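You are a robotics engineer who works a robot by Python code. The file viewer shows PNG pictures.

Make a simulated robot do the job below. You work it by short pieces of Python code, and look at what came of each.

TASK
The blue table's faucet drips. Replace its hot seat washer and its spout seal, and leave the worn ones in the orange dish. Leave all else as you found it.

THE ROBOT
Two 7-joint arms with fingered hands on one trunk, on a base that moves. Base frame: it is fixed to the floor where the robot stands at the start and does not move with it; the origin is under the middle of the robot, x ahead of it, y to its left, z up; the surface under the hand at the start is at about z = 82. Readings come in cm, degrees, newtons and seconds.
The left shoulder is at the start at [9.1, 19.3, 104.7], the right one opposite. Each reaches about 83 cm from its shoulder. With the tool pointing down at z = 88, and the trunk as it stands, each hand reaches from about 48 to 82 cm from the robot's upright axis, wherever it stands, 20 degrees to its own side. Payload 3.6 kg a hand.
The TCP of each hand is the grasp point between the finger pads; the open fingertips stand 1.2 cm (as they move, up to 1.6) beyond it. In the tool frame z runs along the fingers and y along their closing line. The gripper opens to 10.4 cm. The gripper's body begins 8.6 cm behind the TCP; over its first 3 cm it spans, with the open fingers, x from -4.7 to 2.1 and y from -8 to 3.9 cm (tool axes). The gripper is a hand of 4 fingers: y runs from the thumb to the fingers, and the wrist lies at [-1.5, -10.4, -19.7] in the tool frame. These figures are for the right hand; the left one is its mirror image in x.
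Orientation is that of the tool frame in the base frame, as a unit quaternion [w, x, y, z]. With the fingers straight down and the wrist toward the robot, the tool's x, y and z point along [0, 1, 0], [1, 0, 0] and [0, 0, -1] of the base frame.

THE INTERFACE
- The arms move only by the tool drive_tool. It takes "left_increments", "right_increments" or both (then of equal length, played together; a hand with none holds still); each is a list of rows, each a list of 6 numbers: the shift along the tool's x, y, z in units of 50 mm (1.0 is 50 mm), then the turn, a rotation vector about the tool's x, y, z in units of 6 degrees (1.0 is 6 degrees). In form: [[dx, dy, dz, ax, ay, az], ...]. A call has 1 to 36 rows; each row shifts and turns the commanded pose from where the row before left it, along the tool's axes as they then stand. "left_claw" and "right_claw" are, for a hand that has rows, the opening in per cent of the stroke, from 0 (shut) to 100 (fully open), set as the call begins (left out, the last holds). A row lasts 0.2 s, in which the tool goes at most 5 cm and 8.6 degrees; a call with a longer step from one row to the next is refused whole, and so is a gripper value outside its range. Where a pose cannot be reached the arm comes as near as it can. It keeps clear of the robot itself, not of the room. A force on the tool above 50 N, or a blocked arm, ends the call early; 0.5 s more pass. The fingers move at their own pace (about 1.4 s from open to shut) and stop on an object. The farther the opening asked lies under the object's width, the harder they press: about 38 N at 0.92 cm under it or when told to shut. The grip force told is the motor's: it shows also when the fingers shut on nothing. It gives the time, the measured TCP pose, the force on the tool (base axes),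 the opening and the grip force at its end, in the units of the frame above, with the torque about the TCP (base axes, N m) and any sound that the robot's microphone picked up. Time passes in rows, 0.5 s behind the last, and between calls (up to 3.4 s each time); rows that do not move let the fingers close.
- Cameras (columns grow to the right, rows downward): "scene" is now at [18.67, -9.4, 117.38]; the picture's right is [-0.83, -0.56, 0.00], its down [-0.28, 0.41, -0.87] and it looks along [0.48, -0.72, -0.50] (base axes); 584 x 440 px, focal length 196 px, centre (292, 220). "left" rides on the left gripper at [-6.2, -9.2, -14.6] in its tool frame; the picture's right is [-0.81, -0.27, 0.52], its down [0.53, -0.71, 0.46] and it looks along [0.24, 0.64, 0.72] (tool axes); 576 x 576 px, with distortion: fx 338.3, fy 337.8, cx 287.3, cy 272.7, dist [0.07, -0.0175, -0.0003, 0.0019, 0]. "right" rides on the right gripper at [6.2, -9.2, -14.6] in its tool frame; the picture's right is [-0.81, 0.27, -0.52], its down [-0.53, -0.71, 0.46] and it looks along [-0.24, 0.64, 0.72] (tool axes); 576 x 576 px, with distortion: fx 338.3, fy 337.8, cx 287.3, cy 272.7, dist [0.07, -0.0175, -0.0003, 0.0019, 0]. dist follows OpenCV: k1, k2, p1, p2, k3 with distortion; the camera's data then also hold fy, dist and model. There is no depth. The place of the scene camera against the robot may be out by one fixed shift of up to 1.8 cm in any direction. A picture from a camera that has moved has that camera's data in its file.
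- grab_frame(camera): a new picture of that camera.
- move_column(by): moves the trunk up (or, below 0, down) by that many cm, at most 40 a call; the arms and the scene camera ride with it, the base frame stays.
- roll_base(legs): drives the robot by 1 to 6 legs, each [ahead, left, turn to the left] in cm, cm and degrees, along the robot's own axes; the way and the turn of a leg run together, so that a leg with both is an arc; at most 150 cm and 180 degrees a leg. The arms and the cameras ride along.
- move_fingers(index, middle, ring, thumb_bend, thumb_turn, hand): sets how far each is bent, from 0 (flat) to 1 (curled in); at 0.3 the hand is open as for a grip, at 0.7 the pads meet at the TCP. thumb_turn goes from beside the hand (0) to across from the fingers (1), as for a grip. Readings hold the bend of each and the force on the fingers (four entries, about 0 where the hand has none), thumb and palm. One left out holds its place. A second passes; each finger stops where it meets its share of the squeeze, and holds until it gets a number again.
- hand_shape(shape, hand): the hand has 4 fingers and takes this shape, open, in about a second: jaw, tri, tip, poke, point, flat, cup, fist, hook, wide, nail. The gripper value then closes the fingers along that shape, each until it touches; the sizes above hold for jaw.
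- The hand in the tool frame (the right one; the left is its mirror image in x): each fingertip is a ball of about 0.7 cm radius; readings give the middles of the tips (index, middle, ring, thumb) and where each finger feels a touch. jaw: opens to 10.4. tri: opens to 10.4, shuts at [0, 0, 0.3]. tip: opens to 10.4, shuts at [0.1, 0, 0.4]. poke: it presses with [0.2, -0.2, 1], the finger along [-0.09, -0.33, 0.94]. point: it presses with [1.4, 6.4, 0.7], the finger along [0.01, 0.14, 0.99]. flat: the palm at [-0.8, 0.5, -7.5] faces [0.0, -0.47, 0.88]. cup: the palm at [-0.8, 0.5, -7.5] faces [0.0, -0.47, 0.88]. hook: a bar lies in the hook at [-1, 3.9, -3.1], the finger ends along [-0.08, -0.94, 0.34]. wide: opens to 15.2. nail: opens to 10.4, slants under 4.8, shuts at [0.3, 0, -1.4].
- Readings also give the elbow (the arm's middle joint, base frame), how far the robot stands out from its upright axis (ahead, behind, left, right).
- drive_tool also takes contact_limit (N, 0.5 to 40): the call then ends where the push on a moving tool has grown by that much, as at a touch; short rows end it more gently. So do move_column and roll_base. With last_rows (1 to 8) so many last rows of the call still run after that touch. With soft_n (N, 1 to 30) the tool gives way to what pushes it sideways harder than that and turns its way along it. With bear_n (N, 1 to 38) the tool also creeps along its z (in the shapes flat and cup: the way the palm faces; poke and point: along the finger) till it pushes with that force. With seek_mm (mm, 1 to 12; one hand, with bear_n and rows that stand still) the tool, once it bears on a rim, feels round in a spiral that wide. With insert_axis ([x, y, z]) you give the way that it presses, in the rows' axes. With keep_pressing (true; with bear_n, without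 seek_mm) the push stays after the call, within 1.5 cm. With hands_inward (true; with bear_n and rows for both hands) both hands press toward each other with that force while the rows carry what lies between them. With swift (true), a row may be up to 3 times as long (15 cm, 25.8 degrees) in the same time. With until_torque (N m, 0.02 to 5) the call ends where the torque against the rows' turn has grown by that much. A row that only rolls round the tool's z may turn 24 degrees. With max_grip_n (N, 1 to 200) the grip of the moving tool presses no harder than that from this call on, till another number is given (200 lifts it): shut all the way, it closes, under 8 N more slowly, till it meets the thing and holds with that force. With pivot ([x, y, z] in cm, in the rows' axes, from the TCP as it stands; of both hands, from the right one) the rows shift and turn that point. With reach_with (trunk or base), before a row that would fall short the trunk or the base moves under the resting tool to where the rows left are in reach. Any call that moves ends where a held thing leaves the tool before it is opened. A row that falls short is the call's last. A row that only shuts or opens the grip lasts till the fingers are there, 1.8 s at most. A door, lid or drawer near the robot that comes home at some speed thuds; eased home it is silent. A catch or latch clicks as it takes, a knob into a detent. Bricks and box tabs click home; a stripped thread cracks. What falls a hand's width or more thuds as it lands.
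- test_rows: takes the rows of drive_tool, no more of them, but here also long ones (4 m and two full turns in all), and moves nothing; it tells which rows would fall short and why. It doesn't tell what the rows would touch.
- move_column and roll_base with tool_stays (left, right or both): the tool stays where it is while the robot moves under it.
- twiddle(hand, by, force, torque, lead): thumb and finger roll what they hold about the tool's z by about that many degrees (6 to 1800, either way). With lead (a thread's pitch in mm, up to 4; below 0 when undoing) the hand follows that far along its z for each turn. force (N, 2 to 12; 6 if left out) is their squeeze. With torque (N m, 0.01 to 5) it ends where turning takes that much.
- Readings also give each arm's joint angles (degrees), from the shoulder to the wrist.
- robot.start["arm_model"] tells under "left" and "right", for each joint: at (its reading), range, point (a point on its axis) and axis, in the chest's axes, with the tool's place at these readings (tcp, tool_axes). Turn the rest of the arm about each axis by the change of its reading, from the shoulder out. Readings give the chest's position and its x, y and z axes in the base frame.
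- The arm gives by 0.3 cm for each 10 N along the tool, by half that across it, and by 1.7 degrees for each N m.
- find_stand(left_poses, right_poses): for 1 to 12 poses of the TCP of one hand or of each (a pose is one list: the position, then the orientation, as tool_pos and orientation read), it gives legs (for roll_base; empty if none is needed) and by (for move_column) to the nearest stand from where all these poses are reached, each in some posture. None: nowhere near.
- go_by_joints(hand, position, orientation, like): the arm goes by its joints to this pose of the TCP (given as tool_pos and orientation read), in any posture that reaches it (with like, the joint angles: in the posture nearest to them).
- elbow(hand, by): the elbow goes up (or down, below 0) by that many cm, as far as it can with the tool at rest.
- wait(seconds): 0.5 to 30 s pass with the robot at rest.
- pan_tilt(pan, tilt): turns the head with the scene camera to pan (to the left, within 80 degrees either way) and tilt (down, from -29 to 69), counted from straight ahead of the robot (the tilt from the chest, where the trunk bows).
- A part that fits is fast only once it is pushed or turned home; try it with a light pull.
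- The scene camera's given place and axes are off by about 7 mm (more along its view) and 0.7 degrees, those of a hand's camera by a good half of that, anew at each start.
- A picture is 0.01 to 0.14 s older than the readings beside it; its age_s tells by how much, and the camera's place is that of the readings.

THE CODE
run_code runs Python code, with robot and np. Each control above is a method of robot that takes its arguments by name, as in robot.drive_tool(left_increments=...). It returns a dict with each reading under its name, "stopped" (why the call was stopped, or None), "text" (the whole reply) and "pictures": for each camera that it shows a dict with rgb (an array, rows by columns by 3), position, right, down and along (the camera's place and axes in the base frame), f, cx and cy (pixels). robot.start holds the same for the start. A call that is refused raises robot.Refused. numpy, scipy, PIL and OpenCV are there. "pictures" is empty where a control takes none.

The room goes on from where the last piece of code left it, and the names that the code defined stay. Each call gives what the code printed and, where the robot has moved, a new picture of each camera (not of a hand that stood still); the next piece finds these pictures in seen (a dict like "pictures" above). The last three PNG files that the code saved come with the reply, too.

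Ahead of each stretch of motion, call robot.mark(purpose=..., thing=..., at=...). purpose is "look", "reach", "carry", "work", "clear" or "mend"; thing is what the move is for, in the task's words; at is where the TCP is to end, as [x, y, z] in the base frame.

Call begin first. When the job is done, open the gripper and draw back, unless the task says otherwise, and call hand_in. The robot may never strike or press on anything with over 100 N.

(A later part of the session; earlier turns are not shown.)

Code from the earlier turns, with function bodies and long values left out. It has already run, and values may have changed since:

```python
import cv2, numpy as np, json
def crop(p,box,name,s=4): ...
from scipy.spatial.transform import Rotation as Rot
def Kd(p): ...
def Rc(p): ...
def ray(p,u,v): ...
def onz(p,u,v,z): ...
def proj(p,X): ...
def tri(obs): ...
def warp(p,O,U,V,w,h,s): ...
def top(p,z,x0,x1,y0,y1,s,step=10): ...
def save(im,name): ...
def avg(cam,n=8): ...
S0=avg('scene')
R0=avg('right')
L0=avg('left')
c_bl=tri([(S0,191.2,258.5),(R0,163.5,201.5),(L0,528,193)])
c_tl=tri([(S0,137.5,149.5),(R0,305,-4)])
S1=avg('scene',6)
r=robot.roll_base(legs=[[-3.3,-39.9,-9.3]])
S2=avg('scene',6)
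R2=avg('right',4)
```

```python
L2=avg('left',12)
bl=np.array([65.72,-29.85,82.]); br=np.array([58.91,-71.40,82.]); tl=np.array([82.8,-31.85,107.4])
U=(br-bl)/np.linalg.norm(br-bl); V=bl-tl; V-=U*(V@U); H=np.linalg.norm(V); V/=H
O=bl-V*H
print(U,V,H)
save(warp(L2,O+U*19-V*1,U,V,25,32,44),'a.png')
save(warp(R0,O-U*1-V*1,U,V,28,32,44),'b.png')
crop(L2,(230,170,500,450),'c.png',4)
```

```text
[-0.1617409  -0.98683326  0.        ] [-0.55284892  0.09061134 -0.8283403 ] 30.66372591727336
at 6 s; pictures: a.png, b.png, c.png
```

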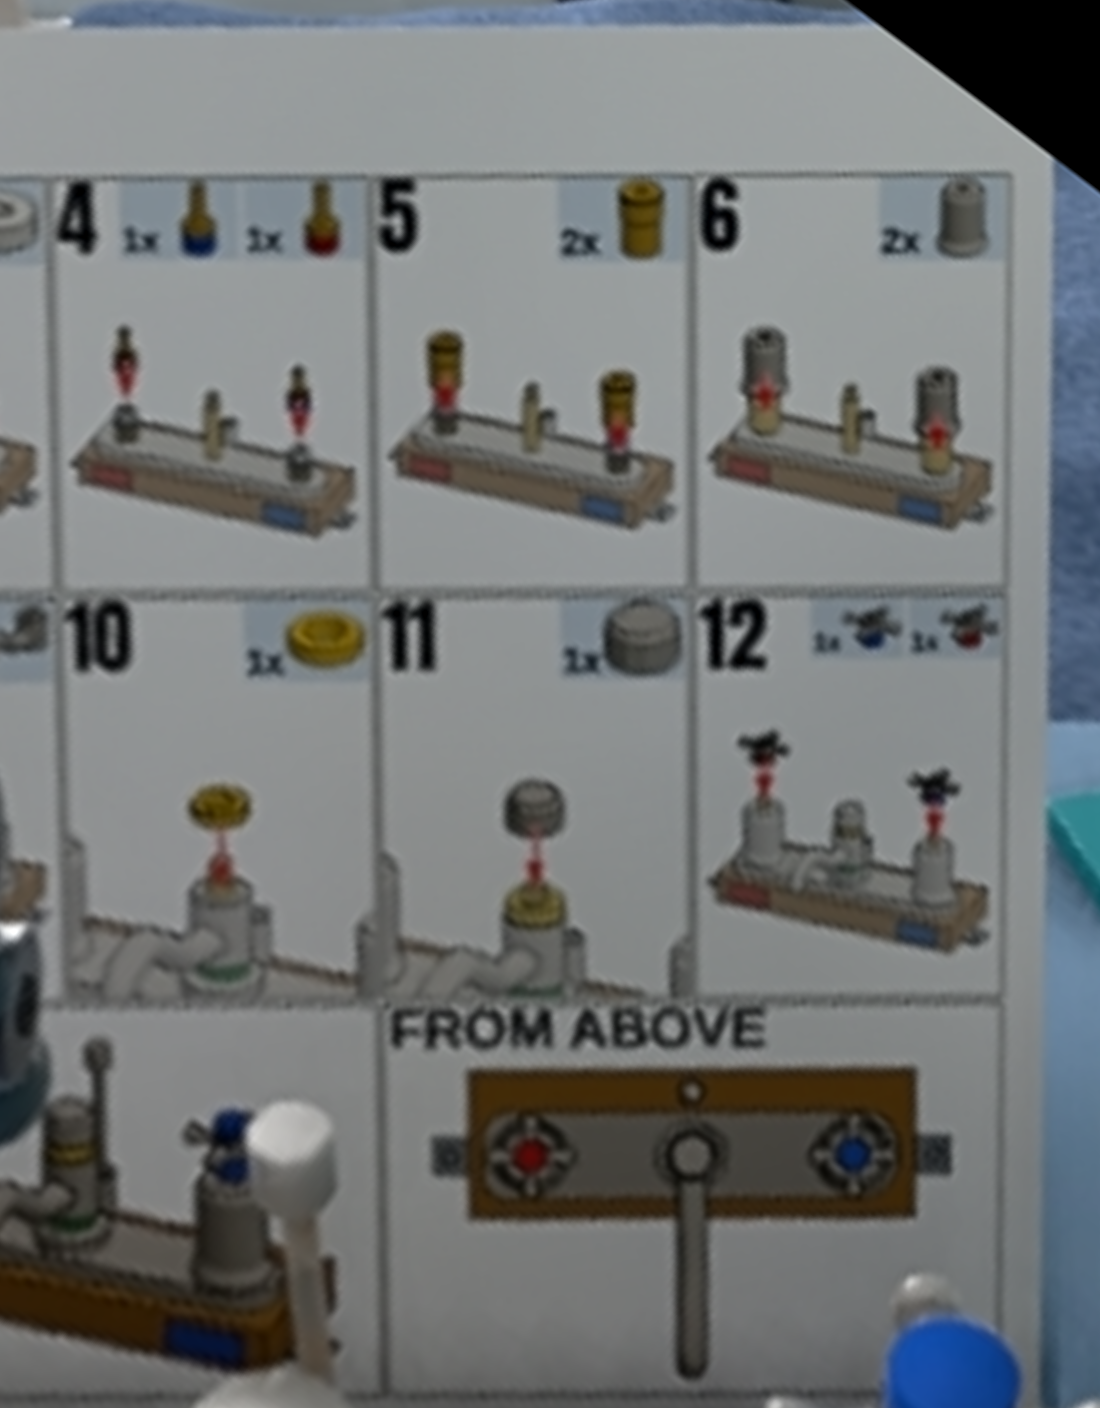

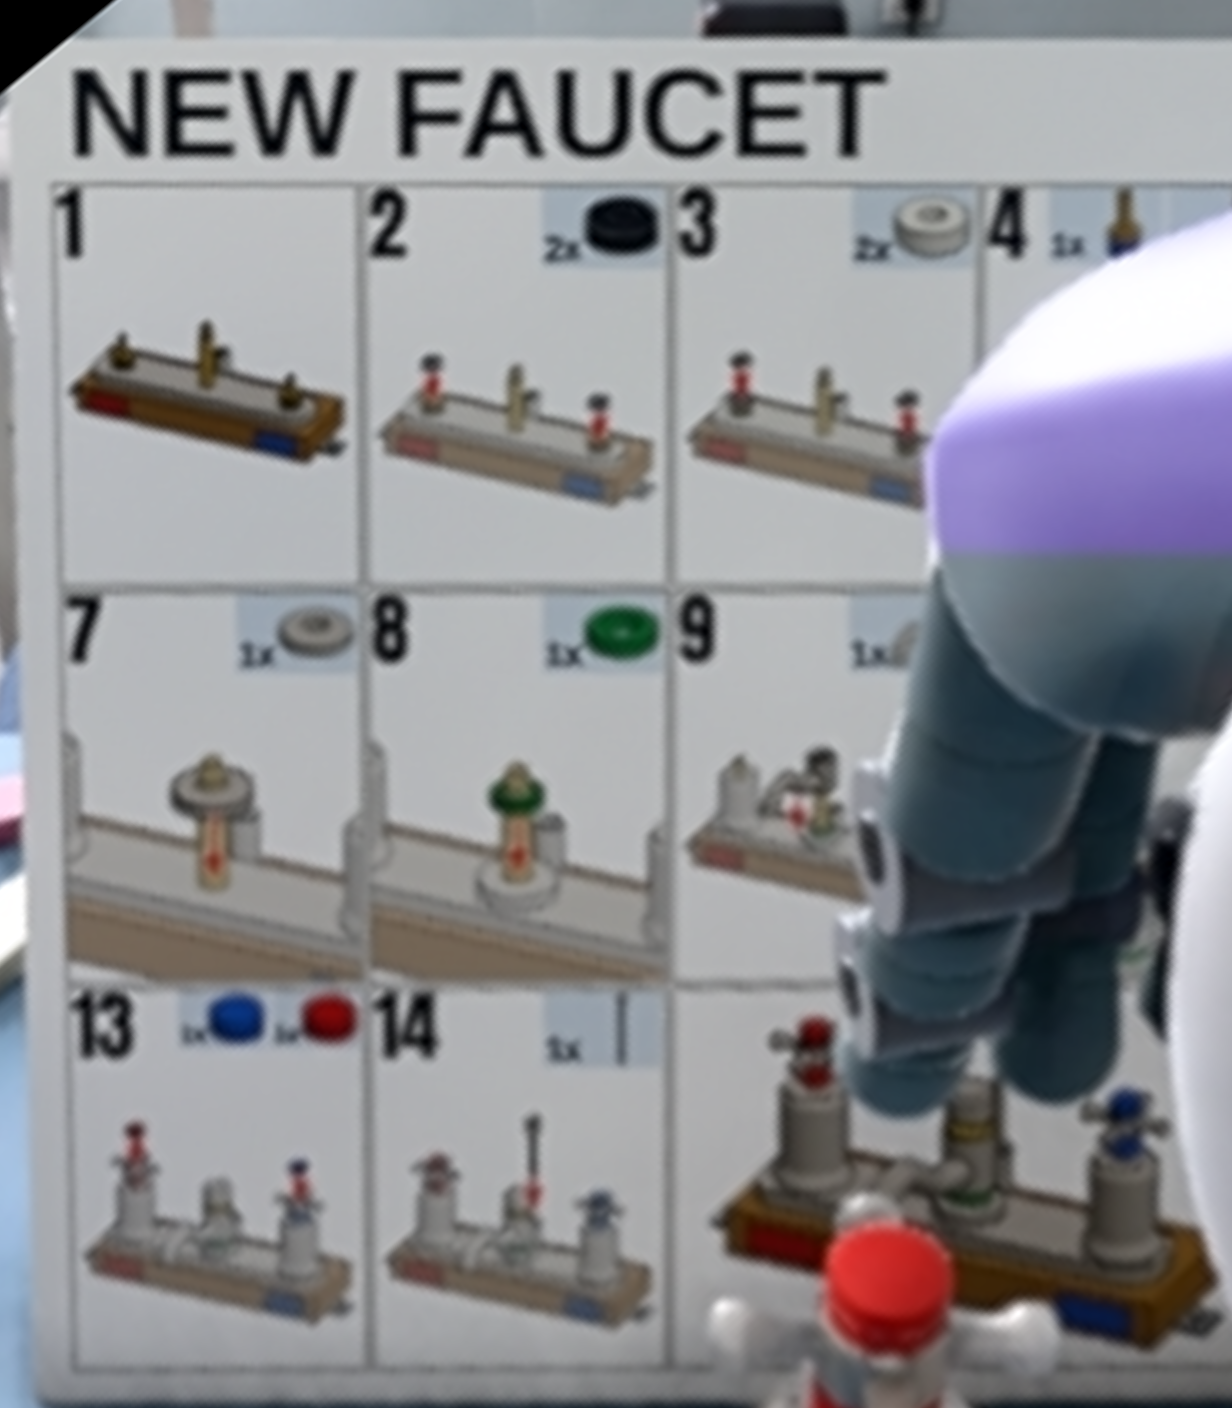

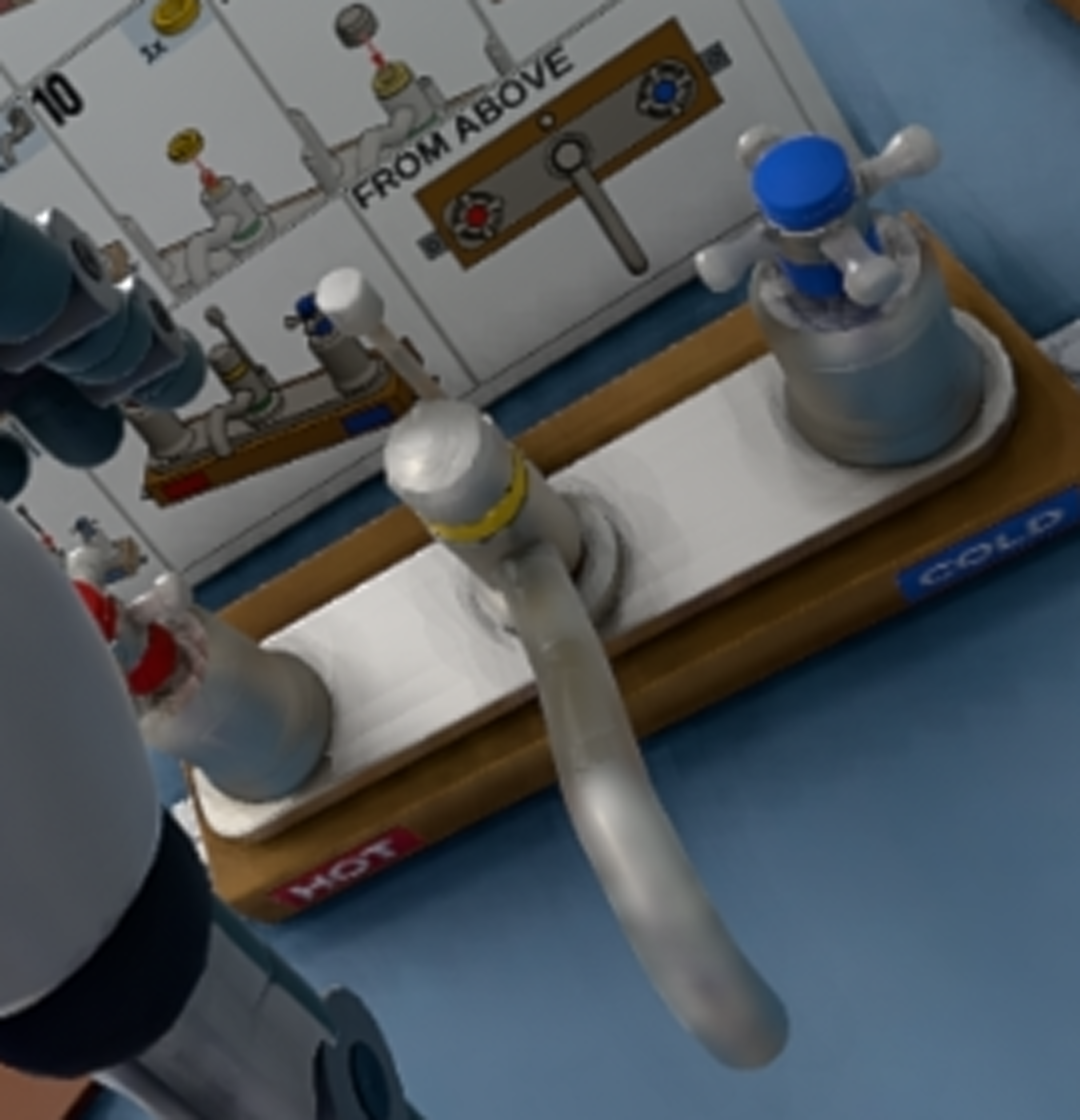

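```python
def zoom(p,box,s=6,circles=(),pts=(),gamma=1.0,tick=10):
    x0,y0,x1,y1=[int(b) for b in box]
    im=p['rgb'].astype(np.float32)
    M=np.array([[s,0,-(x0)*s],[0,s,-(y0)*s]],float)   # pixel (u,v) -> ((u-x0)*s,(v-y0)*s)
    c=cv2.warpAffine(im,M,((x1-x0)*s,(y1-y0)*s),flags=cv2.INTER_CUBIC)
    c=(255*(np.clip(c,0,255)/255)**gamma).astype(np.uint8).copy()
    for cc in circles:
        C,rad=np.array(cc[0],float),cc[1]; col=cc[2] if len(cc)>2 else (0,255,0)
        a=np.linspace(0,2*np.pi,48,endpoint=False)
        X=C+rad*np.stack([np.cos(a),np.sin(a),0*a],1)
        for q in proj(p,X): cv2.circle(c,(int(round((q[0]-x0)*s)),int(round((q[1]-y0)*s))),1,col,-1)
    for X in pts:
        q=proj(p,np.array(X,float)); cv2.drawMarker(c,(int(round((q[0]-x0)*s)),int(round((q[1]-y0)*s))),(255,0,255),cv2.MARKER_CROSS,12,1)
    for u in range((x0//tick+1)*tick,x1,tick):
        cv2.line(c,((u-x0)*s,0),((u-x0)*s,6),(255,255,0),1)
        if u%(2*tick)==0: cv2.putText(c,str(u),((u-x0)*s-12,18),0,0.4,(255,255,0),1)
    for v in range((y0//tick+1)*tick,y1,tick):
        cv2.line(c,(0,(v-y0)*s),(6,(v-y0)*s),(255,255,0),1)
        if v%(2*tick)==0: cv2.putText(c,str(v),(8,(v-y0)*s+4),0,0.4,(255,255,0),1)
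    return c
save(zoom(R2,(0,20,130,220),6,gamma=0.8),'a.png')
save(zoom(S2,(265,225,465,345),7,gamma=0.8),'b.png')
save(zoom(R0,(200,250,320,350),9,gamma=0.9),'c.png')
print('blue',tri([(R0,424.4,400.9),(L2,430.1,212.1),(R2,39,56)]))
```

```text
blue (array([ 49.9883831 , -65.34201149,  96.02706819]), [0.35, 0.48, 0.19])
at 6 s; pictures: a.png, b.png, c.png
```

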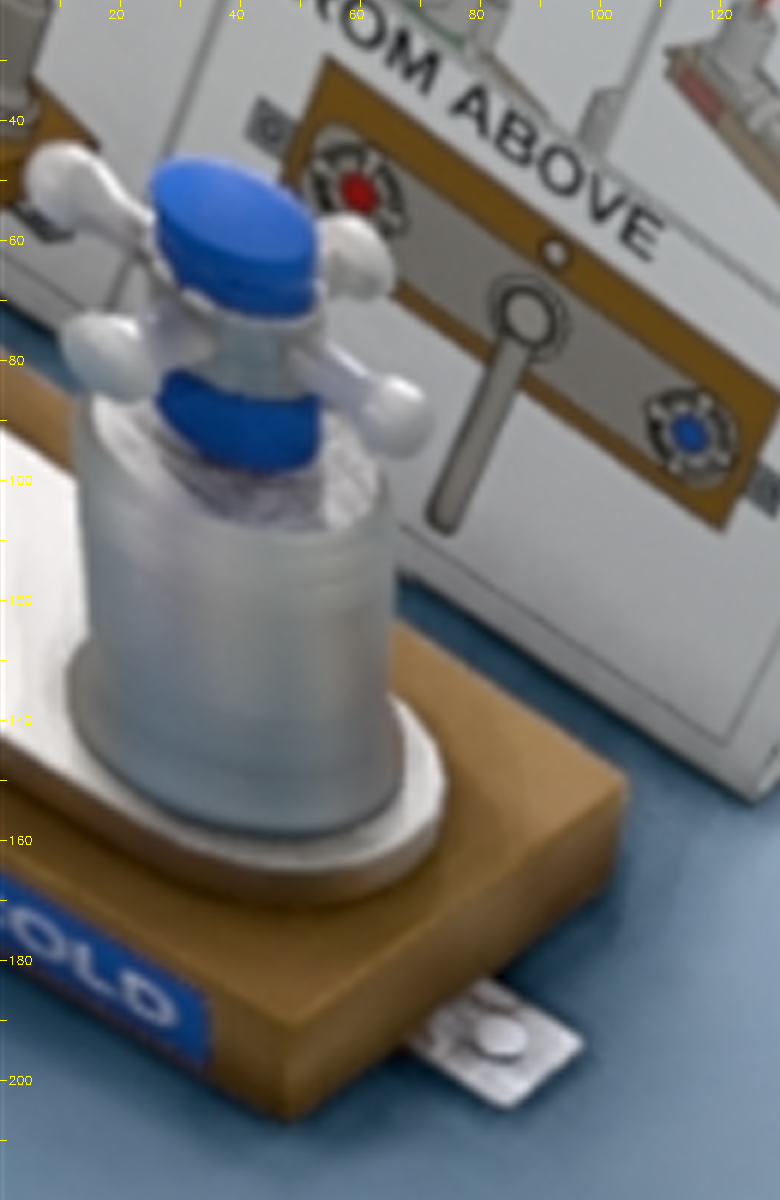

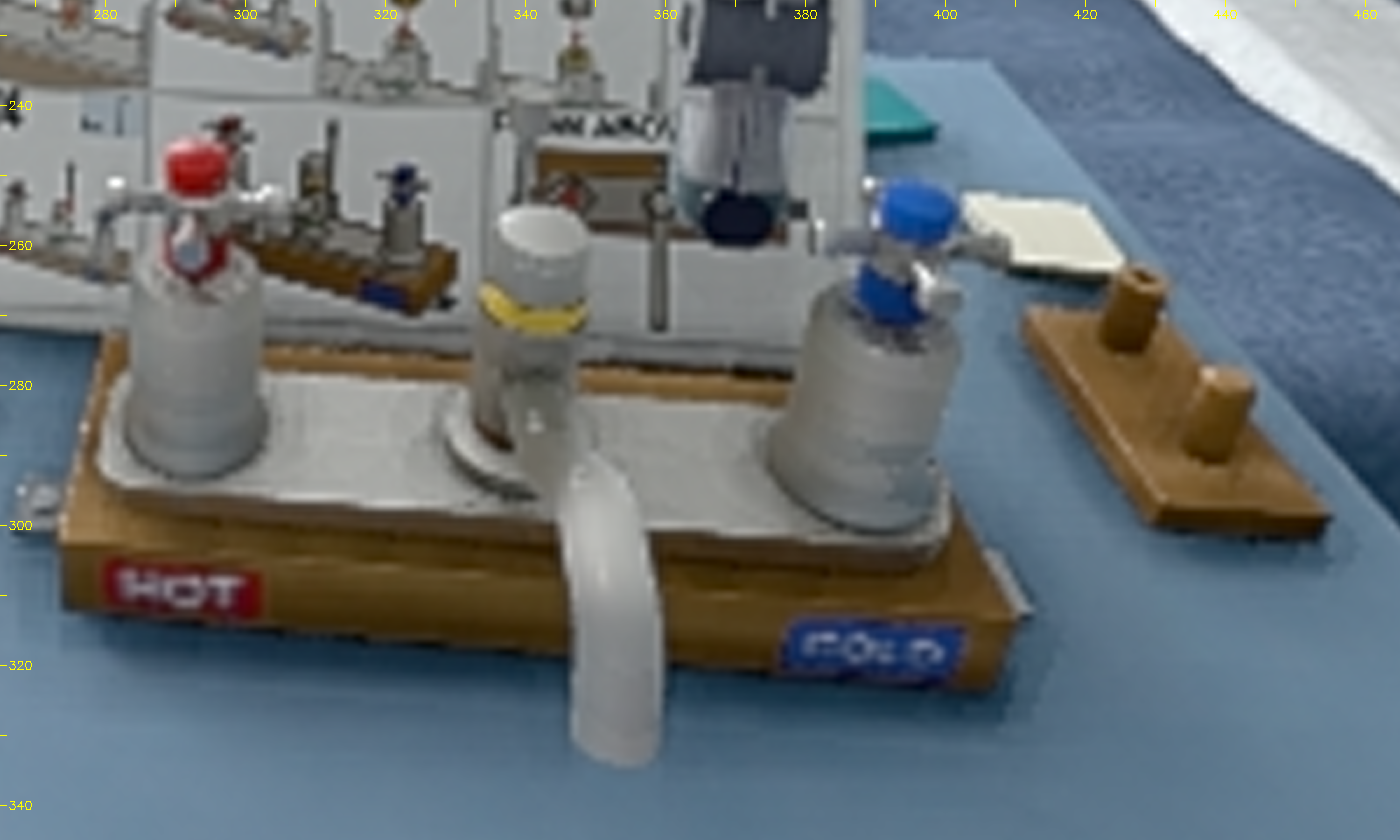

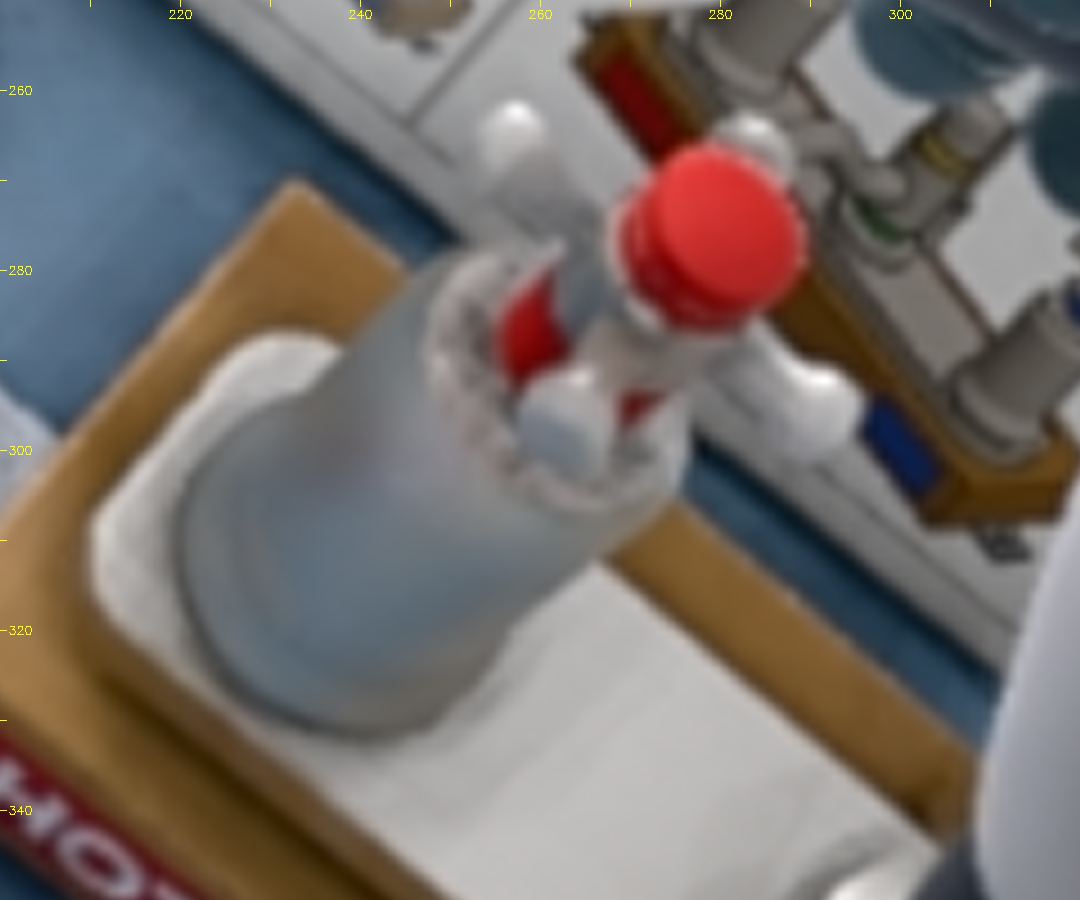

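```python
def qR(q): return Rot.from_quat([q[1],q[2],q[3],q[0]]).as_matrix()
def Rq(R):
    q=Rot.from_matrix(R).as_quat(); return [q[3],q[0],q[1],q[2]]
def pose(r,h): return np.array(r[h+'_tool_pos'],float),qR(r[h+'_orientation'])
def tips(r,h):
    p,R=pose(r,h); return p+np.array(r[h+'_fingertips'])@R.T
def sph(p,C,rad):
    d=np.array(C)-p['position']; d/=np.linalg.norm(d)
    a=np.cross(d,[0,0,1.]); a/=np.linalg.norm(a); b=np.cross(d,a)
    t=np.linspace(0,2*np.pi,40,endpoint=False)
    return C+rad*(np.cos(t)[:,None]*a+np.sin(t)[:,None]*b)
def drawpts(c,p,X,box,s,col=(0,255,0)):
    for q in proj(p,X): cv2.circle(c,(int(round((q[0]-box[0])*s)),int(round((q[1]-box[1])*s))),1,col,-1)
r2=r
for h,p,b1,b2,n in(('right',R2,(280,200,380,300),(220,380,320,480),'a.png'),('left',L2,(190,200,290,300),(270,410,370,510),'b.png')):
    ims=[]
    for b in (b1,b2):
        c=zoom(p,b,7,gamma=0.7)
        for t in tips(r2,h): drawpts(c,p,sph(p,t,0.7),b,7)
        ims.append(c)
    save(np.hstack(ims),n)
    pp,R=pose(r2,h); print(h,(p['position']-pp)@R, Rc(p)@R)
```

```text
right [  6.16761056  -9.26172848 -14.42948597] [[-0.81189891  0.27583679 -0.51445206]
 [-0.53179877 -0.71285045  0.45724454]
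 [-0.24055705  0.64486828  0.72542306]]
left [ -6.20085075  -9.20885143 -14.68409362] [[-0.81128863 -0.27331638  0.51676186]
 [ 0.53146833 -0.71295528  0.45717534]
 [ 0.24346669  0.64559433  0.72383672]]
at 6 s; pictures: a.png, b.png
```

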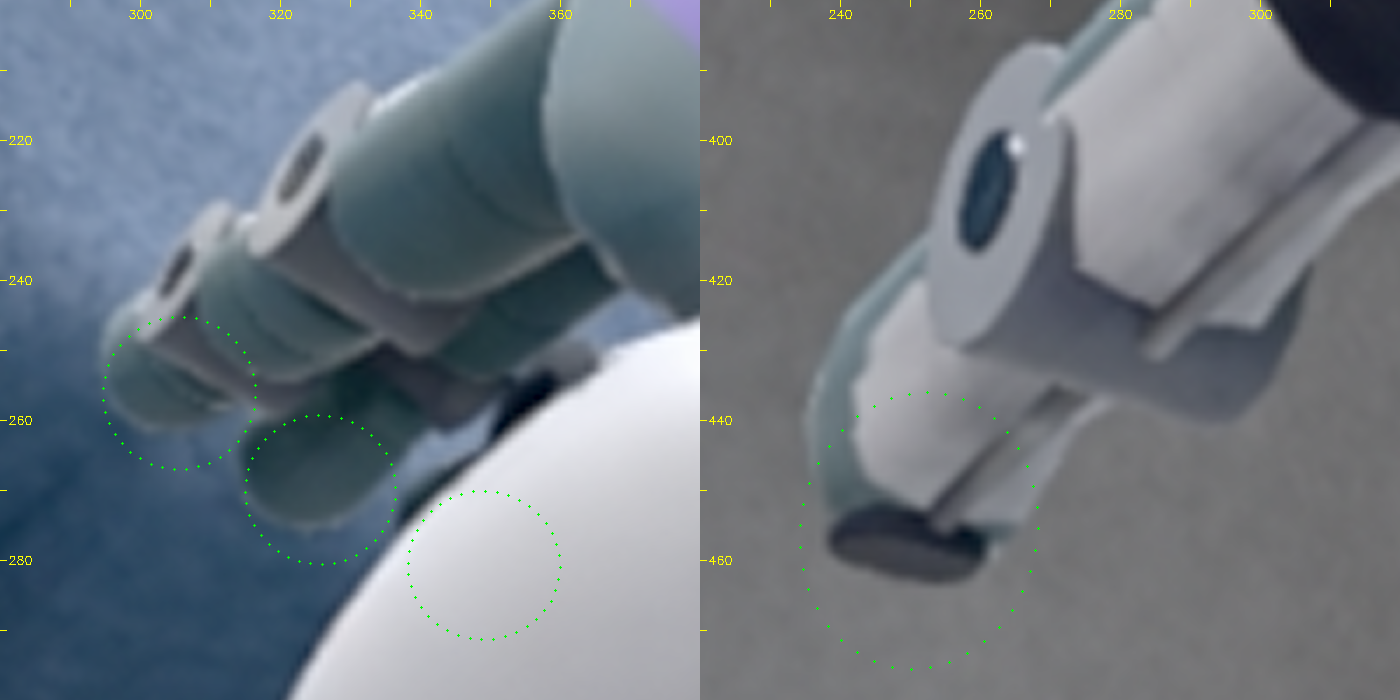

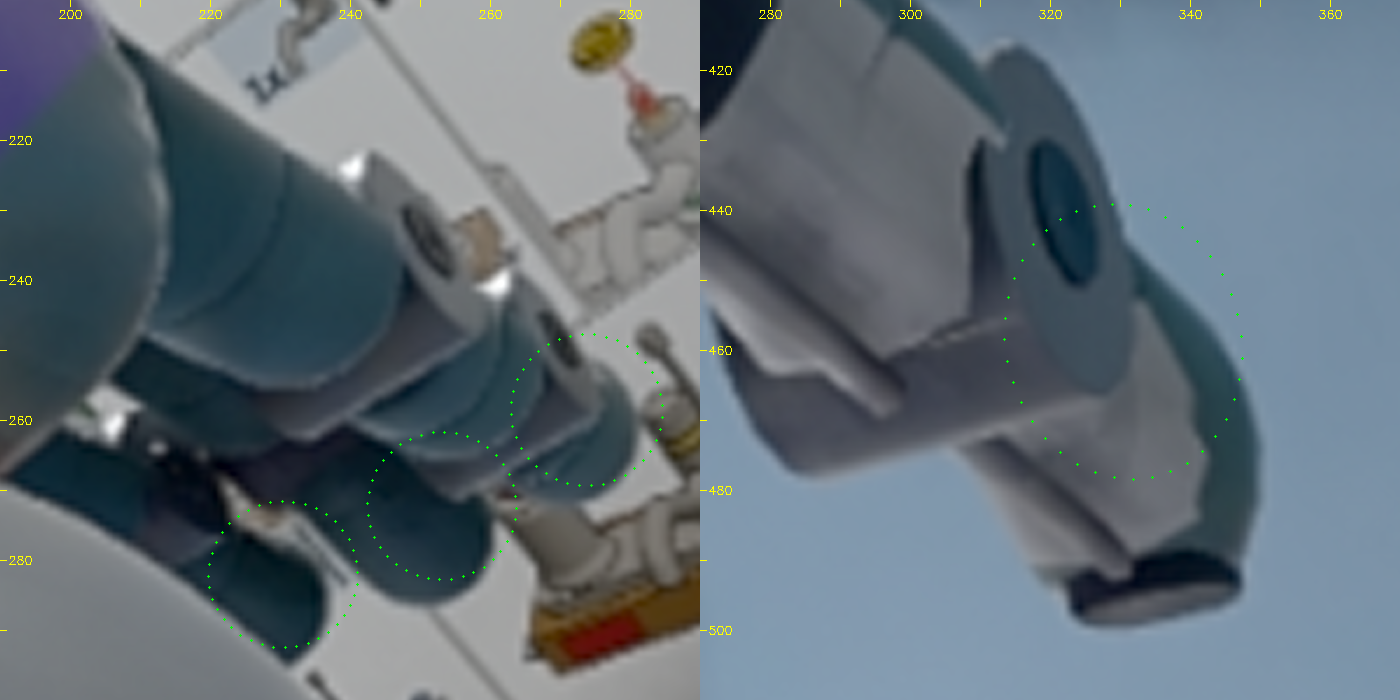

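```python
from scipy.optimize import least_squares
from scipy.spatial.transform import Slerp
import time
TH=-9.3
def Rz(d): return Rot.from_euler('z',d,degrees=True).as_matrix()
def W(u,v,z): return Rz(TH)@np.array([u,v,z],float)
def T(X): return Rz(-TH)@np.array(X,float)
def down(psi):   # psi relative to table normal
    a=np.radians(psi+TH); return np.array([[-np.sin(a),np.cos(a),0],[np.cos(a),np.sin(a),0],[0,0,-1.]]).T
last=r2
def brief(r,h):
    p,R=pose(r,h); y=Rz(-TH)@R[:,1]
    print(h,'t',r['clock'],'T',T(p).round(2),'yaw %.1f tilt'%np.degrees(np.arctan2(y[1],y[0])),np.degrees(Rz(-TH)@R[:,2])[:2].round(1),'F(tool)',(np.array(r[h+'_contact_force'])@R).round(1),'tq',(np.array(r[h+'_ft_torque'])@R).round(2),'gap',r[h+'_finger_gap'],'grip',r[h+'_grip_force'],'ff',r[h+'_finger forces'],'stopped',r['stopped'])
def rows_to(p0,R0_,wps,step=3.5,rstep=7.0,ease=True):
    # wps: list of (pos,R); corners rounded a little, start and end eased
    Ps=[np.array(p0,float)]+[np.array(w[0],float) for w in wps]; Rs=[R0_]+[w[1] for w in wps]
    L=[max(np.linalg.norm(Ps[i+1]-Ps[i])/step,np.degrees(Rot.from_matrix(Rs[i].T@Rs[i+1]).magnitude())/rstep,1e-6) for i in range(len(wps))]
    S=np.concatenate([[0],np.cumsum(L)])
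    n=int(np.ceil(S[-1]+(1.2 if ease and S[-1]>1.5 else 0)-1e-6)); n=max(n,1)
    w=np.ones(n)
    if ease and n>=3: w[0]=0.6; w[-1]=0.4
    s=np.concatenate([[0],np.cumsum(w)]); s=s/s[-1]*S[-1]; s[-1]=S[-1]
    sl=Slerp(S,Rot.from_matrix(Rs))
    pp=np.stack([np.interp(s,S,[q[k] for q in Ps]) for k in range(3)],1); RR=sl(s).as_matrix()
    rows=[]
    for i in range(n):
        d=(pp[i+1]-pp[i])@RR[i]/5.0; a=np.degrees(Rot.from_matrix(RR[i].T@RR[i+1]).as_rotvec())/6
        rows.append([float(x) for x in list(d)+list(a)])
    return rows
LOG=[]
def drive(h,rows,claw=None,**kw):
    global last
    a={h+'_increments':rows}
    if claw is not None: a[h+'_claw']=float(claw)
    last=robot.drive_tool(**a,**kw); LOG.append({k:v for k,v in last.items() if k!='pictures'}); brief(last,h); return last
def go(h,wps,claw=None,step=3.5,rstep=7.0,start=None,extra=0,**kw):
    p,R=start if start is not None else pose(last,h)
    rows=rows_to(p,R,wps,step,rstep)+[[0.]*6]*extra
    return drive(h,rows,claw,**kw)
def test(h,wps,step=3.5,start=None):
    p,R=start if start is not None else pose(last,h)
    t=robot.test_rows(**{h+'_increments':rows_to(p,R,wps,step)}); print(t['text'])
for h,wps in (('left',[(W(61.5,-36.3,103),down(-45)),(W(61.5,-36.3,86),down(-45)),(W(61.5,-36.3,100),down(-45)),(W(48,-30,90),down(-45)),(W(44,-30,83),down(-45))]),):
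    test(h,wps)
print(T(pose(last,'left')[0]),T(pose(last,'right')[0]))
print(T([54.87,-45.83,94.7]),T([49.99,-65.34,96]))
```

```text
every row is in reach
left fingertips at the last pose, as now bent (base frame): [[41.5, -41.8, 82.7], [42.9, -40.9, 82.6], [44.4, -40.0, 83.0], [35.1, -31.9, 82.8]]
[ 48.26896524 -44.82879315 107.95      ] [ 42.1761087  -82.62016252 106.49      ]
[ 61.55507628 -36.36039582  94.7       ] [ 59.89211093 -56.40257749  96.        ]
at 6 s; pictures: scene
```

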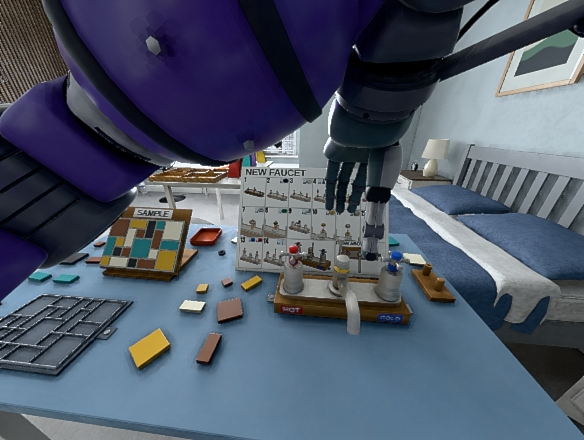

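```python
robot.mark(purpose="reach",thing="hot handle's red cap",at=list(W(60.5,-36.2,102)))
last=robot.hand_shape(shape='tip',hand='left'); print(last['left_fingertips'],last['left_bend'])
go('left',[(W(60.5,-36.2,102),down(-45))],claw=45)
print(last['left_fingertips'],last['left_bend'],last['left_joint angles'],last['chest position'])
def snap(cam,n=4):
    p=avg(cam,n); p['cam']=cam
    p['read']={k:v for k,v in last.items() if k!='pictures'}
    return p
L3=snap('left'); S3=snap('scene')
```

```text
[[-0.01, 5.72, 0.22], [0.96, -0.35, -4.26], [2.45, -0.68, -5.25], [-0.02, -5.93, 0.21]] [0.31, 0.9, 0.93, 0.3, 0.97]
left t 8.8 T [ 60.45 -36.39 101.9 ] yaw -45.0 tilt [-0.1 -0.1] F(tool) [ 0.5 -0.6  0.4] tq [ 0.01  0.04 -0.01] gap 4.48 grip 0.1 ff [0.0, 0.0, 0.0, 0.1, 0.1, 0.0] stopped None
[[0.04, 3.14, 0.42], [0.87, -0.34, -4.68], [2.4, -0.68, -5.46], [-0.02, -3.12, 0.29]] [0.51, 0.93, 0.95, 0.53, 1.0] [129.3, 26.4, -63.1, 83.1, 82.9, -82.4, 10.6] [1.11, -40.1, 105.72]
at 9 s; pictures: scene, left
```

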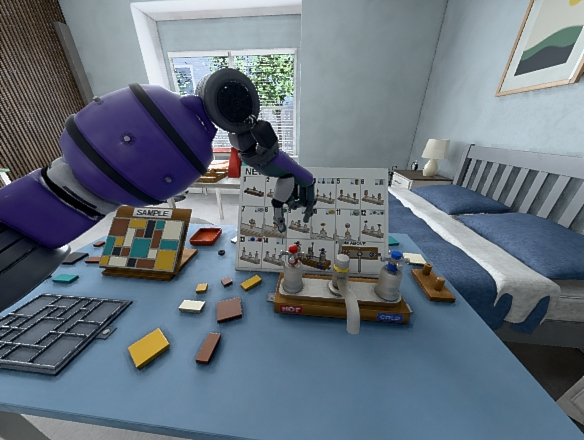

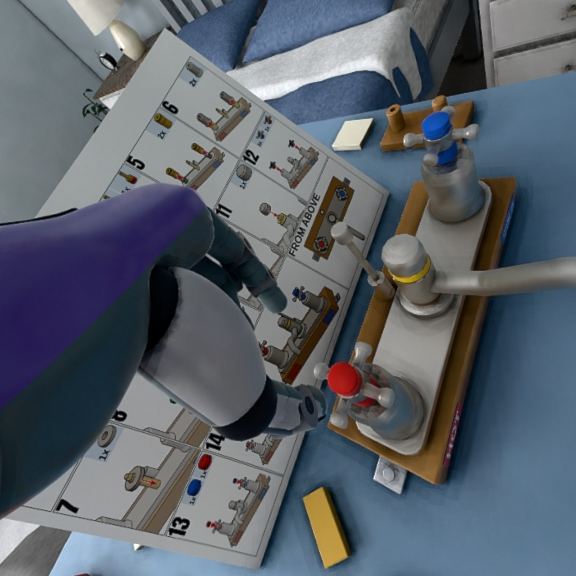

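```python
for p,c,rd in ((R0,'right',robot.start),(L0,'left',robot.start),(S0,'scene',robot.start),(R2,'right',r2),(L2,'left',r2),(S2,'scene',r2)):
    p['cam']=c; p['read']={k:v for k,v in rd.items() if k!='pictures'}
VIEWS={'R0':R0,'L0':L0,'R2':R2,'L2':L2,'L3':L3}
for p in list(VIEWS.values())+[S0,S2,S3]:
    p['pos0']=np.array(p['position'],float); Rr=Rc(p); uu,_,vv=np.linalg.svd(Rr); p['R0']=uu@vv
# sheet frame: origin top-left, a along U, b along V
SH={'O':O.copy(),'R':np.array([U,V,np.cross(U,V)]).T}
def shX(ab): ab=np.asarray(ab,float); return SH['O']+ab[...,:1]*SH['R'][:,0]+ab[...,1:2]*SH['R'][:,1]
SC=14; PAD=2
def rect(p):
    g=warp(p,shX([-PAD,-PAD]),SH['R'][:,0],SH['R'][:,1],42+2*PAD,31+2*PAD,SC)
    return g
save(np.vstack([np.hstack([rect(R0),rect(L2)]),np.hstack([rect(L3),rect(R2)])]),'a.png')
```

```text
at 9 s; pictures: a.png
```

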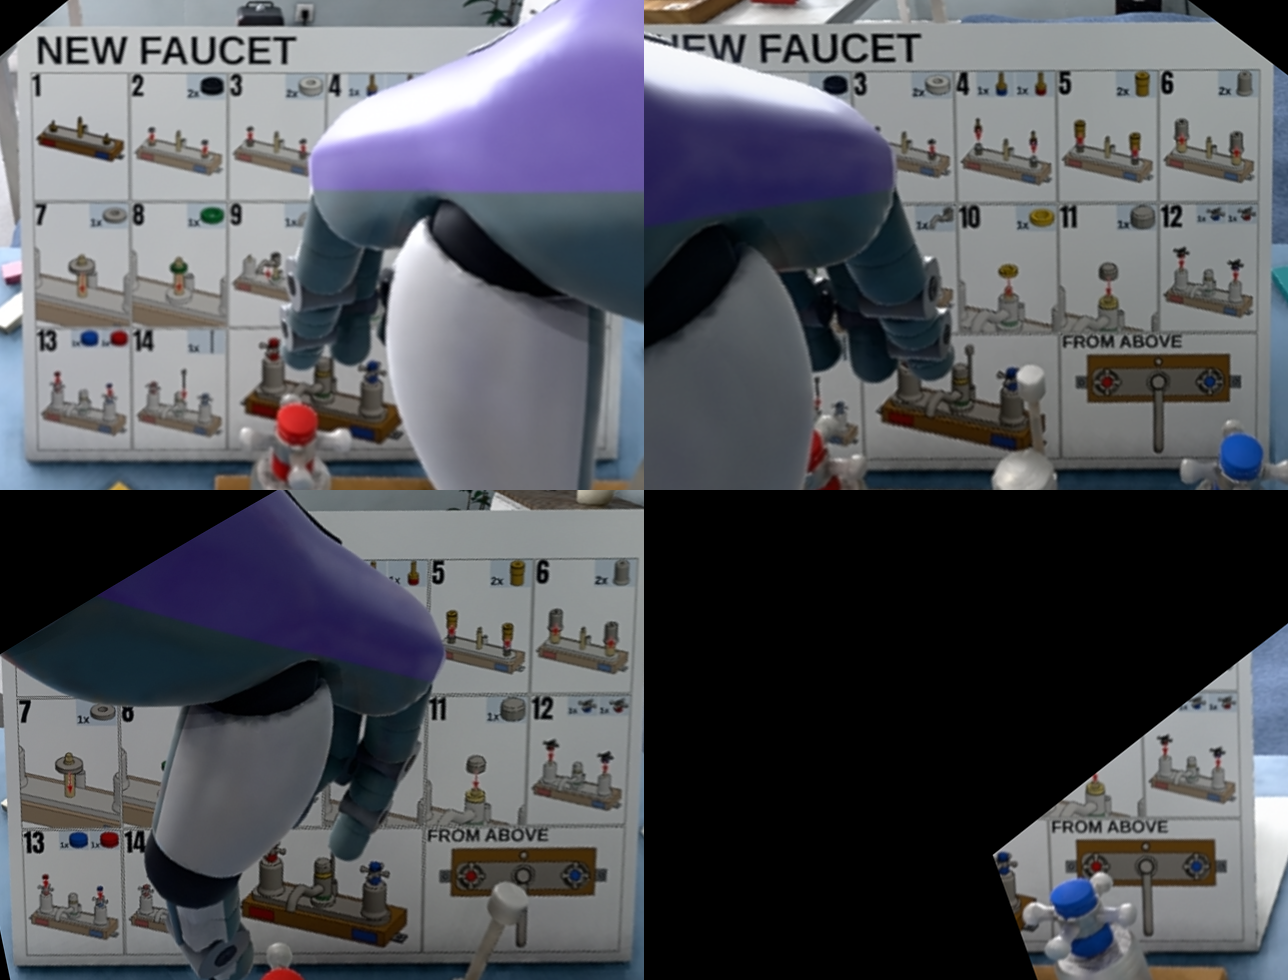

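```python
from scipy.sparse import lil_matrix
def hp(g):
    g=np.log(g.astype(np.float32)+20); g=g.mean(2) if g.ndim==3 else g
    return cv2.GaussianBlur(g,(0,0),1.2)-cv2.GaussianBlur(g,(0,0),8)
def px2ab(q): return np.asarray(q,float)/SC-PAD
def ab_of(p,uv):
    o,r_=ray(p,*uv); n=SH['R'][:,2]; X=o+r_*((SH['O']-o)@n)/(r_@n); return ((X-SH['O'])@SH['R'])[:2]
FE=[]
for name,boxes in (('R0',[(30,30,290,325),(35,325,225,450)]),('L2',[(260,72,615,135),(315,135,615,340),(415,340,600,425)]),('L3',[(255,385,420,455)])):
    p=VIEWS[name]; g=rect(p); m=np.zeros(g.shape[:2],np.uint8)
    for b in boxes: m[b[1]:b[3],b[0]:b[2]]=255
    cs=cv2.goodFeaturesToTrack(hp(g),70,0.03,16,mask=m,blockSize=9)
    for c in cs[:,0]: FE.append({'ref':name,'uv':proj(p,shX(px2ab(c))),'ab':px2ab(c)})
print(len(FE))
OBS={}   # view -> {feature: uv}
def match(name,search=22,thr=0.8):
    p=VIEWS[name]; g=hp(rect(p)); out={}; refs={}; d=[]
    hw=14
    for i,f in enumerate(FE):
        if f['ref']==name: out[i]=f['uv']; continue
        if f['ref'] not in refs: refs[f['ref']]=hp(rect(VIEWS[f['ref']]))
        c=(ab_of(VIEWS[f['ref']],f['uv'])+PAD)*SC
        t=cv2.getRectSubPix(refs[f['ref']],(2*hw+1,2*hw+1),(float(c[0]),float(c[1])))
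        w=cv2.getRectSubPix(g,(2*(hw+search)+1,)*2,(float(c[0]),float(c[1])))
        if w.std()<1e-3: continue
        m=cv2.matchTemplate(w,t,cv2.TM_CCOEFF_NORMED); _,mx,_,(x,y)=cv2.minMaxLoc(m)
        if mx<thr or x in (0,2*search) or y in (0,2*search): continue
        dx=0.5*(m[y,x-1]-m[y,x+1])/(m[y,x-1]-2*mx+m[y,x+1]); dy=0.5*(m[y-1,x]-m[y+1,x])/(m[y-1,x]-2*mx+m[y+1,x])
        q=c+[x+dx-search,y+dy-search]; uv=proj(p,shX(px2ab(q)))
        if 3<uv[0]<p['rgb'].shape[1]-4 and 3<uv[1]<p['rgb'].shape[0]-4: out[i]=uv; d.append((i,c,q))
    if len(d)>=8:
        Hh,ok=cv2.findHomography(np.float32([x[1] for x in d]),np.float32([x[2] for x in d]),cv2.RANSAC,1.8)
        for x,o in zip(d,ok[:,0]):
            if not o: out.pop(x[0])
    elif d and search>8:
        for x in d: out.pop(x[0])
    OBS[name]=out; return len(out)
for n in VIEWS: print(n,match(n))
MAN={}  # point name -> {view:uv}
MOUNT={'left':np.zeros(6),'right':np.zeros(6)}
PT={}
def setpose(p,m,e):
    # m: mount error in camera axes (cm, deg); e: per-view noise in camera axes
    R=p['R0']; p['position']=p['pos0']+(m[:3]+e[:3])@R
    Rn=Rot.from_rotvec(np.radians(m[3:]+e[3:])).as_matrix().T@R
    p['right'],p['down'],p['along']=Rn
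def BA(verbose=True,sig_t=0.07,sig_r=0.12,extra=None):
    names=list(VIEWS); nf=len(FE); pn=list(MAN)
    for k in pn:
        if k not in PT: PT[k]=tri([(VIEWS[v],*uv) for v,uv in MAN[k].items()])[0]
    O0,Rs0=SH['O'].copy(),SH['R'].copy()
    x0=np.concatenate([MOUNT['left'],MOUNT['right'],np.zeros(6)]+[VIEWS[n].get('e',np.zeros(6)) for n in names]+[np.array([f['ab'] for f in FE]).ravel()]+[PT[k] for k in pn])
    iv=18; jf=iv+6*len(names); jp=jf+2*nf
    idx={n:(np.array(list(OBS[n].keys()),int),np.array(list(OBS[n].values())).reshape(-1,2)) for n in names}
    def unpack(x):
        MOUNT['left'],MOUNT['right']=x[:6].copy(),x[6:12].copy()
        SH['O']=O0+Rs0@x[12:15]; SH['R']=Rs0@Rot.from_rotvec(np.radians(x[15:18])).as_matrix()
        for k,n in enumerate(names):
            p=VIEWS[n]; p['e']=x[iv+6*k:iv+6*k+6].copy(); setpose(p,MOUNT[p['cam']],p['e'])
        for k,n in enumerate(pn): PT[n]=x[jp+3*k:jp+3*k+3].copy()
        return x[jf:jp].reshape(-1,2)
    def rob(e): 
        n2=(e**2).sum(-1,keepdims=True)+1e-12; return e*np.sqrt(4*np.log1p(n2/4)/n2)
    def res(x,dep=None):
        ab=unpack(x); out=[x[:12]/np.tile([.4,.4,.4,.4,.4,.4],2),x[[12,13,17]]*10,(x[jf:jp]-x0[jf:jp])*0.05]
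        if dep is not None: dep+= [[i] for i in range(12)]+[[12],[13],[17]]+[[i] for i in range(jf,jp)]
        for k,n in enumerate(names):
            p=VIEWS[n]; vi=list(range(iv+6*k,iv+6*k+6)); mi=list(range(0,6) if p['cam']=='left' else range(6,12))
            out.append(p['e']/np.array([sig_t]*3+[sig_r]*3)/p.get('loose',1))
            if dep is not None: dep+=[[i] for i in vi]
            ii,uv=idx[n]
            if len(ii):
                out.append(rob((proj(p,shX(ab[ii]))-uv)/0.35).ravel())
                if dep is not None:
                    for i in ii: dep+=[mi+vi+list(range(12,18))+[jf+2*i,jf+2*i+1]]*2
            for j,q in enumerate(pn):
                if n in MAN[q]:
                    out.append(rob((proj(p,PT[q])-MAN[q][n])/0.5))
                    if dep is not None: dep+=[mi+vi+[jp+3*j,jp+3*j+1,jp+3*j+2]]*2
        if extra is not None:
            e=np.atleast_1d(extra()); out.append(e)
            if dep is not None: dep+=[list(range(18))+list(range(jp,len(x)))]*len(e)
        return np.concatenate(out)
    dep=[]; res(x0,dep); Sp=lil_matrix((len(dep),len(x0)),dtype=int)
    for i,d in enumerate(dep): Sp[i,d]=1
    from scipy.optimize._numdiff import approx_derivative,group_columns
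    Sp=Sp.tocsr(); grp=group_columns(Sp); x=x0.copy(); lam=1e-4; f=res(x)
    for it in range(25):
        J=approx_derivative(res,x,method='2-point',abs_step=1e-5,sparsity=(Sp,grp)); Hs=(J.T@J).toarray(); g=J.T@f
        while True:
            dx=-np.linalg.solve(Hs+lam*np.eye(len(x)),g); f2=res(x+dx)
            if f2@f2<=f@f or lam>1e6: break
            lam=max(lam*10,1)
        done=f@f-f2@f2<0.01; x=x+dx; f=f2; lam/=10
        if done: break
    ab=unpack(x)
    for fe,a in zip(FE,ab): fe['ab']=a
    sd=np.sqrt(np.diag(np.linalg.inv(Hs+1e-6*np.eye(len(x)))))
    if verbose:
        print('left',MOUNT['left'].round(2),'sd',sd[:6].round(2)); print('right',MOUNT['right'].round(2),'sd',sd[6:12].round(2))
        for n in names:
            ii,uv=idx[n]; e=np.linalg.norm(proj(VIEWS[n],shX(ab[ii]))-uv,axis=1) if len(ii) else [0]
            print(n,len(ii),'med px %.2f'%np.median(e),VIEWS[n]['e'].round(2))
        for j,k in enumerate(pn): print(k,T(PT[k]).round(2),sd[jp+3*j:jp+3*j+3].round(2),{v:round(float(np.linalg.norm(proj(VIEWS[v],PT[k])-uv)),1) for v,uv in MAN[k].items()})
BA()
for n in VIEWS: print(n,match(n,search=8))
BA()
save(zoom(L3,(305,330,470,500),7,gamma=0.8),'a.png')
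save(zoom(L3,(320,90,530,330),5,gamma=0.8),'b.png')
save(zoom(L2,(300,110,576,330),5,gamma=0.8),'c.png')
```

```text
156
R0 84
L0 0
R2 22
L2 90
L3 66
left [-0.13 -0.32  0.68 -0.09  0.1   0.33] sd [0.22 0.22 0.24 0.25 0.23 0.2 ]
right [-0.07  0.29 -0.62 -0.13  0.18  0.09] sd [0.23 0.24 0.24 0.24 0.21 0.18]
R0 84 med px 0.00 [-0.02  0.01 -0.02 -0.03 -0.04  0.01]
L0 0 med px 0.00 [0. 0. 0. 0. 0. 0.]
R2 22 med px 0.06 [ 0.01 -0.01  0.    0.02  0.05 -0.  ]
L2 90 med px 0.06 [ 0.02  0.01  0.05 -0.04  0.02  0.01]
L3 66 med px 0.06 [-0.02 -0.02 -0.03  0.03 -0.01  0.02]
R0 85
L0 8
R2 21
L2 104
L3 81
left [-0.07 -0.31  0.64 -0.1   0.06  0.28] sd [0.19 0.17 0.23 0.17 0.16 0.13]
right [-0.12  0.32 -0.69 -0.14  0.21  0.05] sd [0.22 0.22 0.23 0.22 0.19 0.15]
R0 85 med px 0.02 [-0.03  0.02 -0.03 -0.02 -0.06 -0.01]
L0 8 med px 0.08 [ 0.01 -0.02  0.    0.05 -0.01  0.01]
R2 21 med px 0.03 [ 0.03 -0.01  0.01  0.01  0.08  0.02]
L2 104 med px 0.03 [ 0.01  0.02  0.04 -0.07  0.02 -0.  ]
L3 81 med px 0.03 [-0.02 -0.02 -0.03  0.01 -0.01  0.01]
at 9 s; pictures: a.png, b.png, c.png
```

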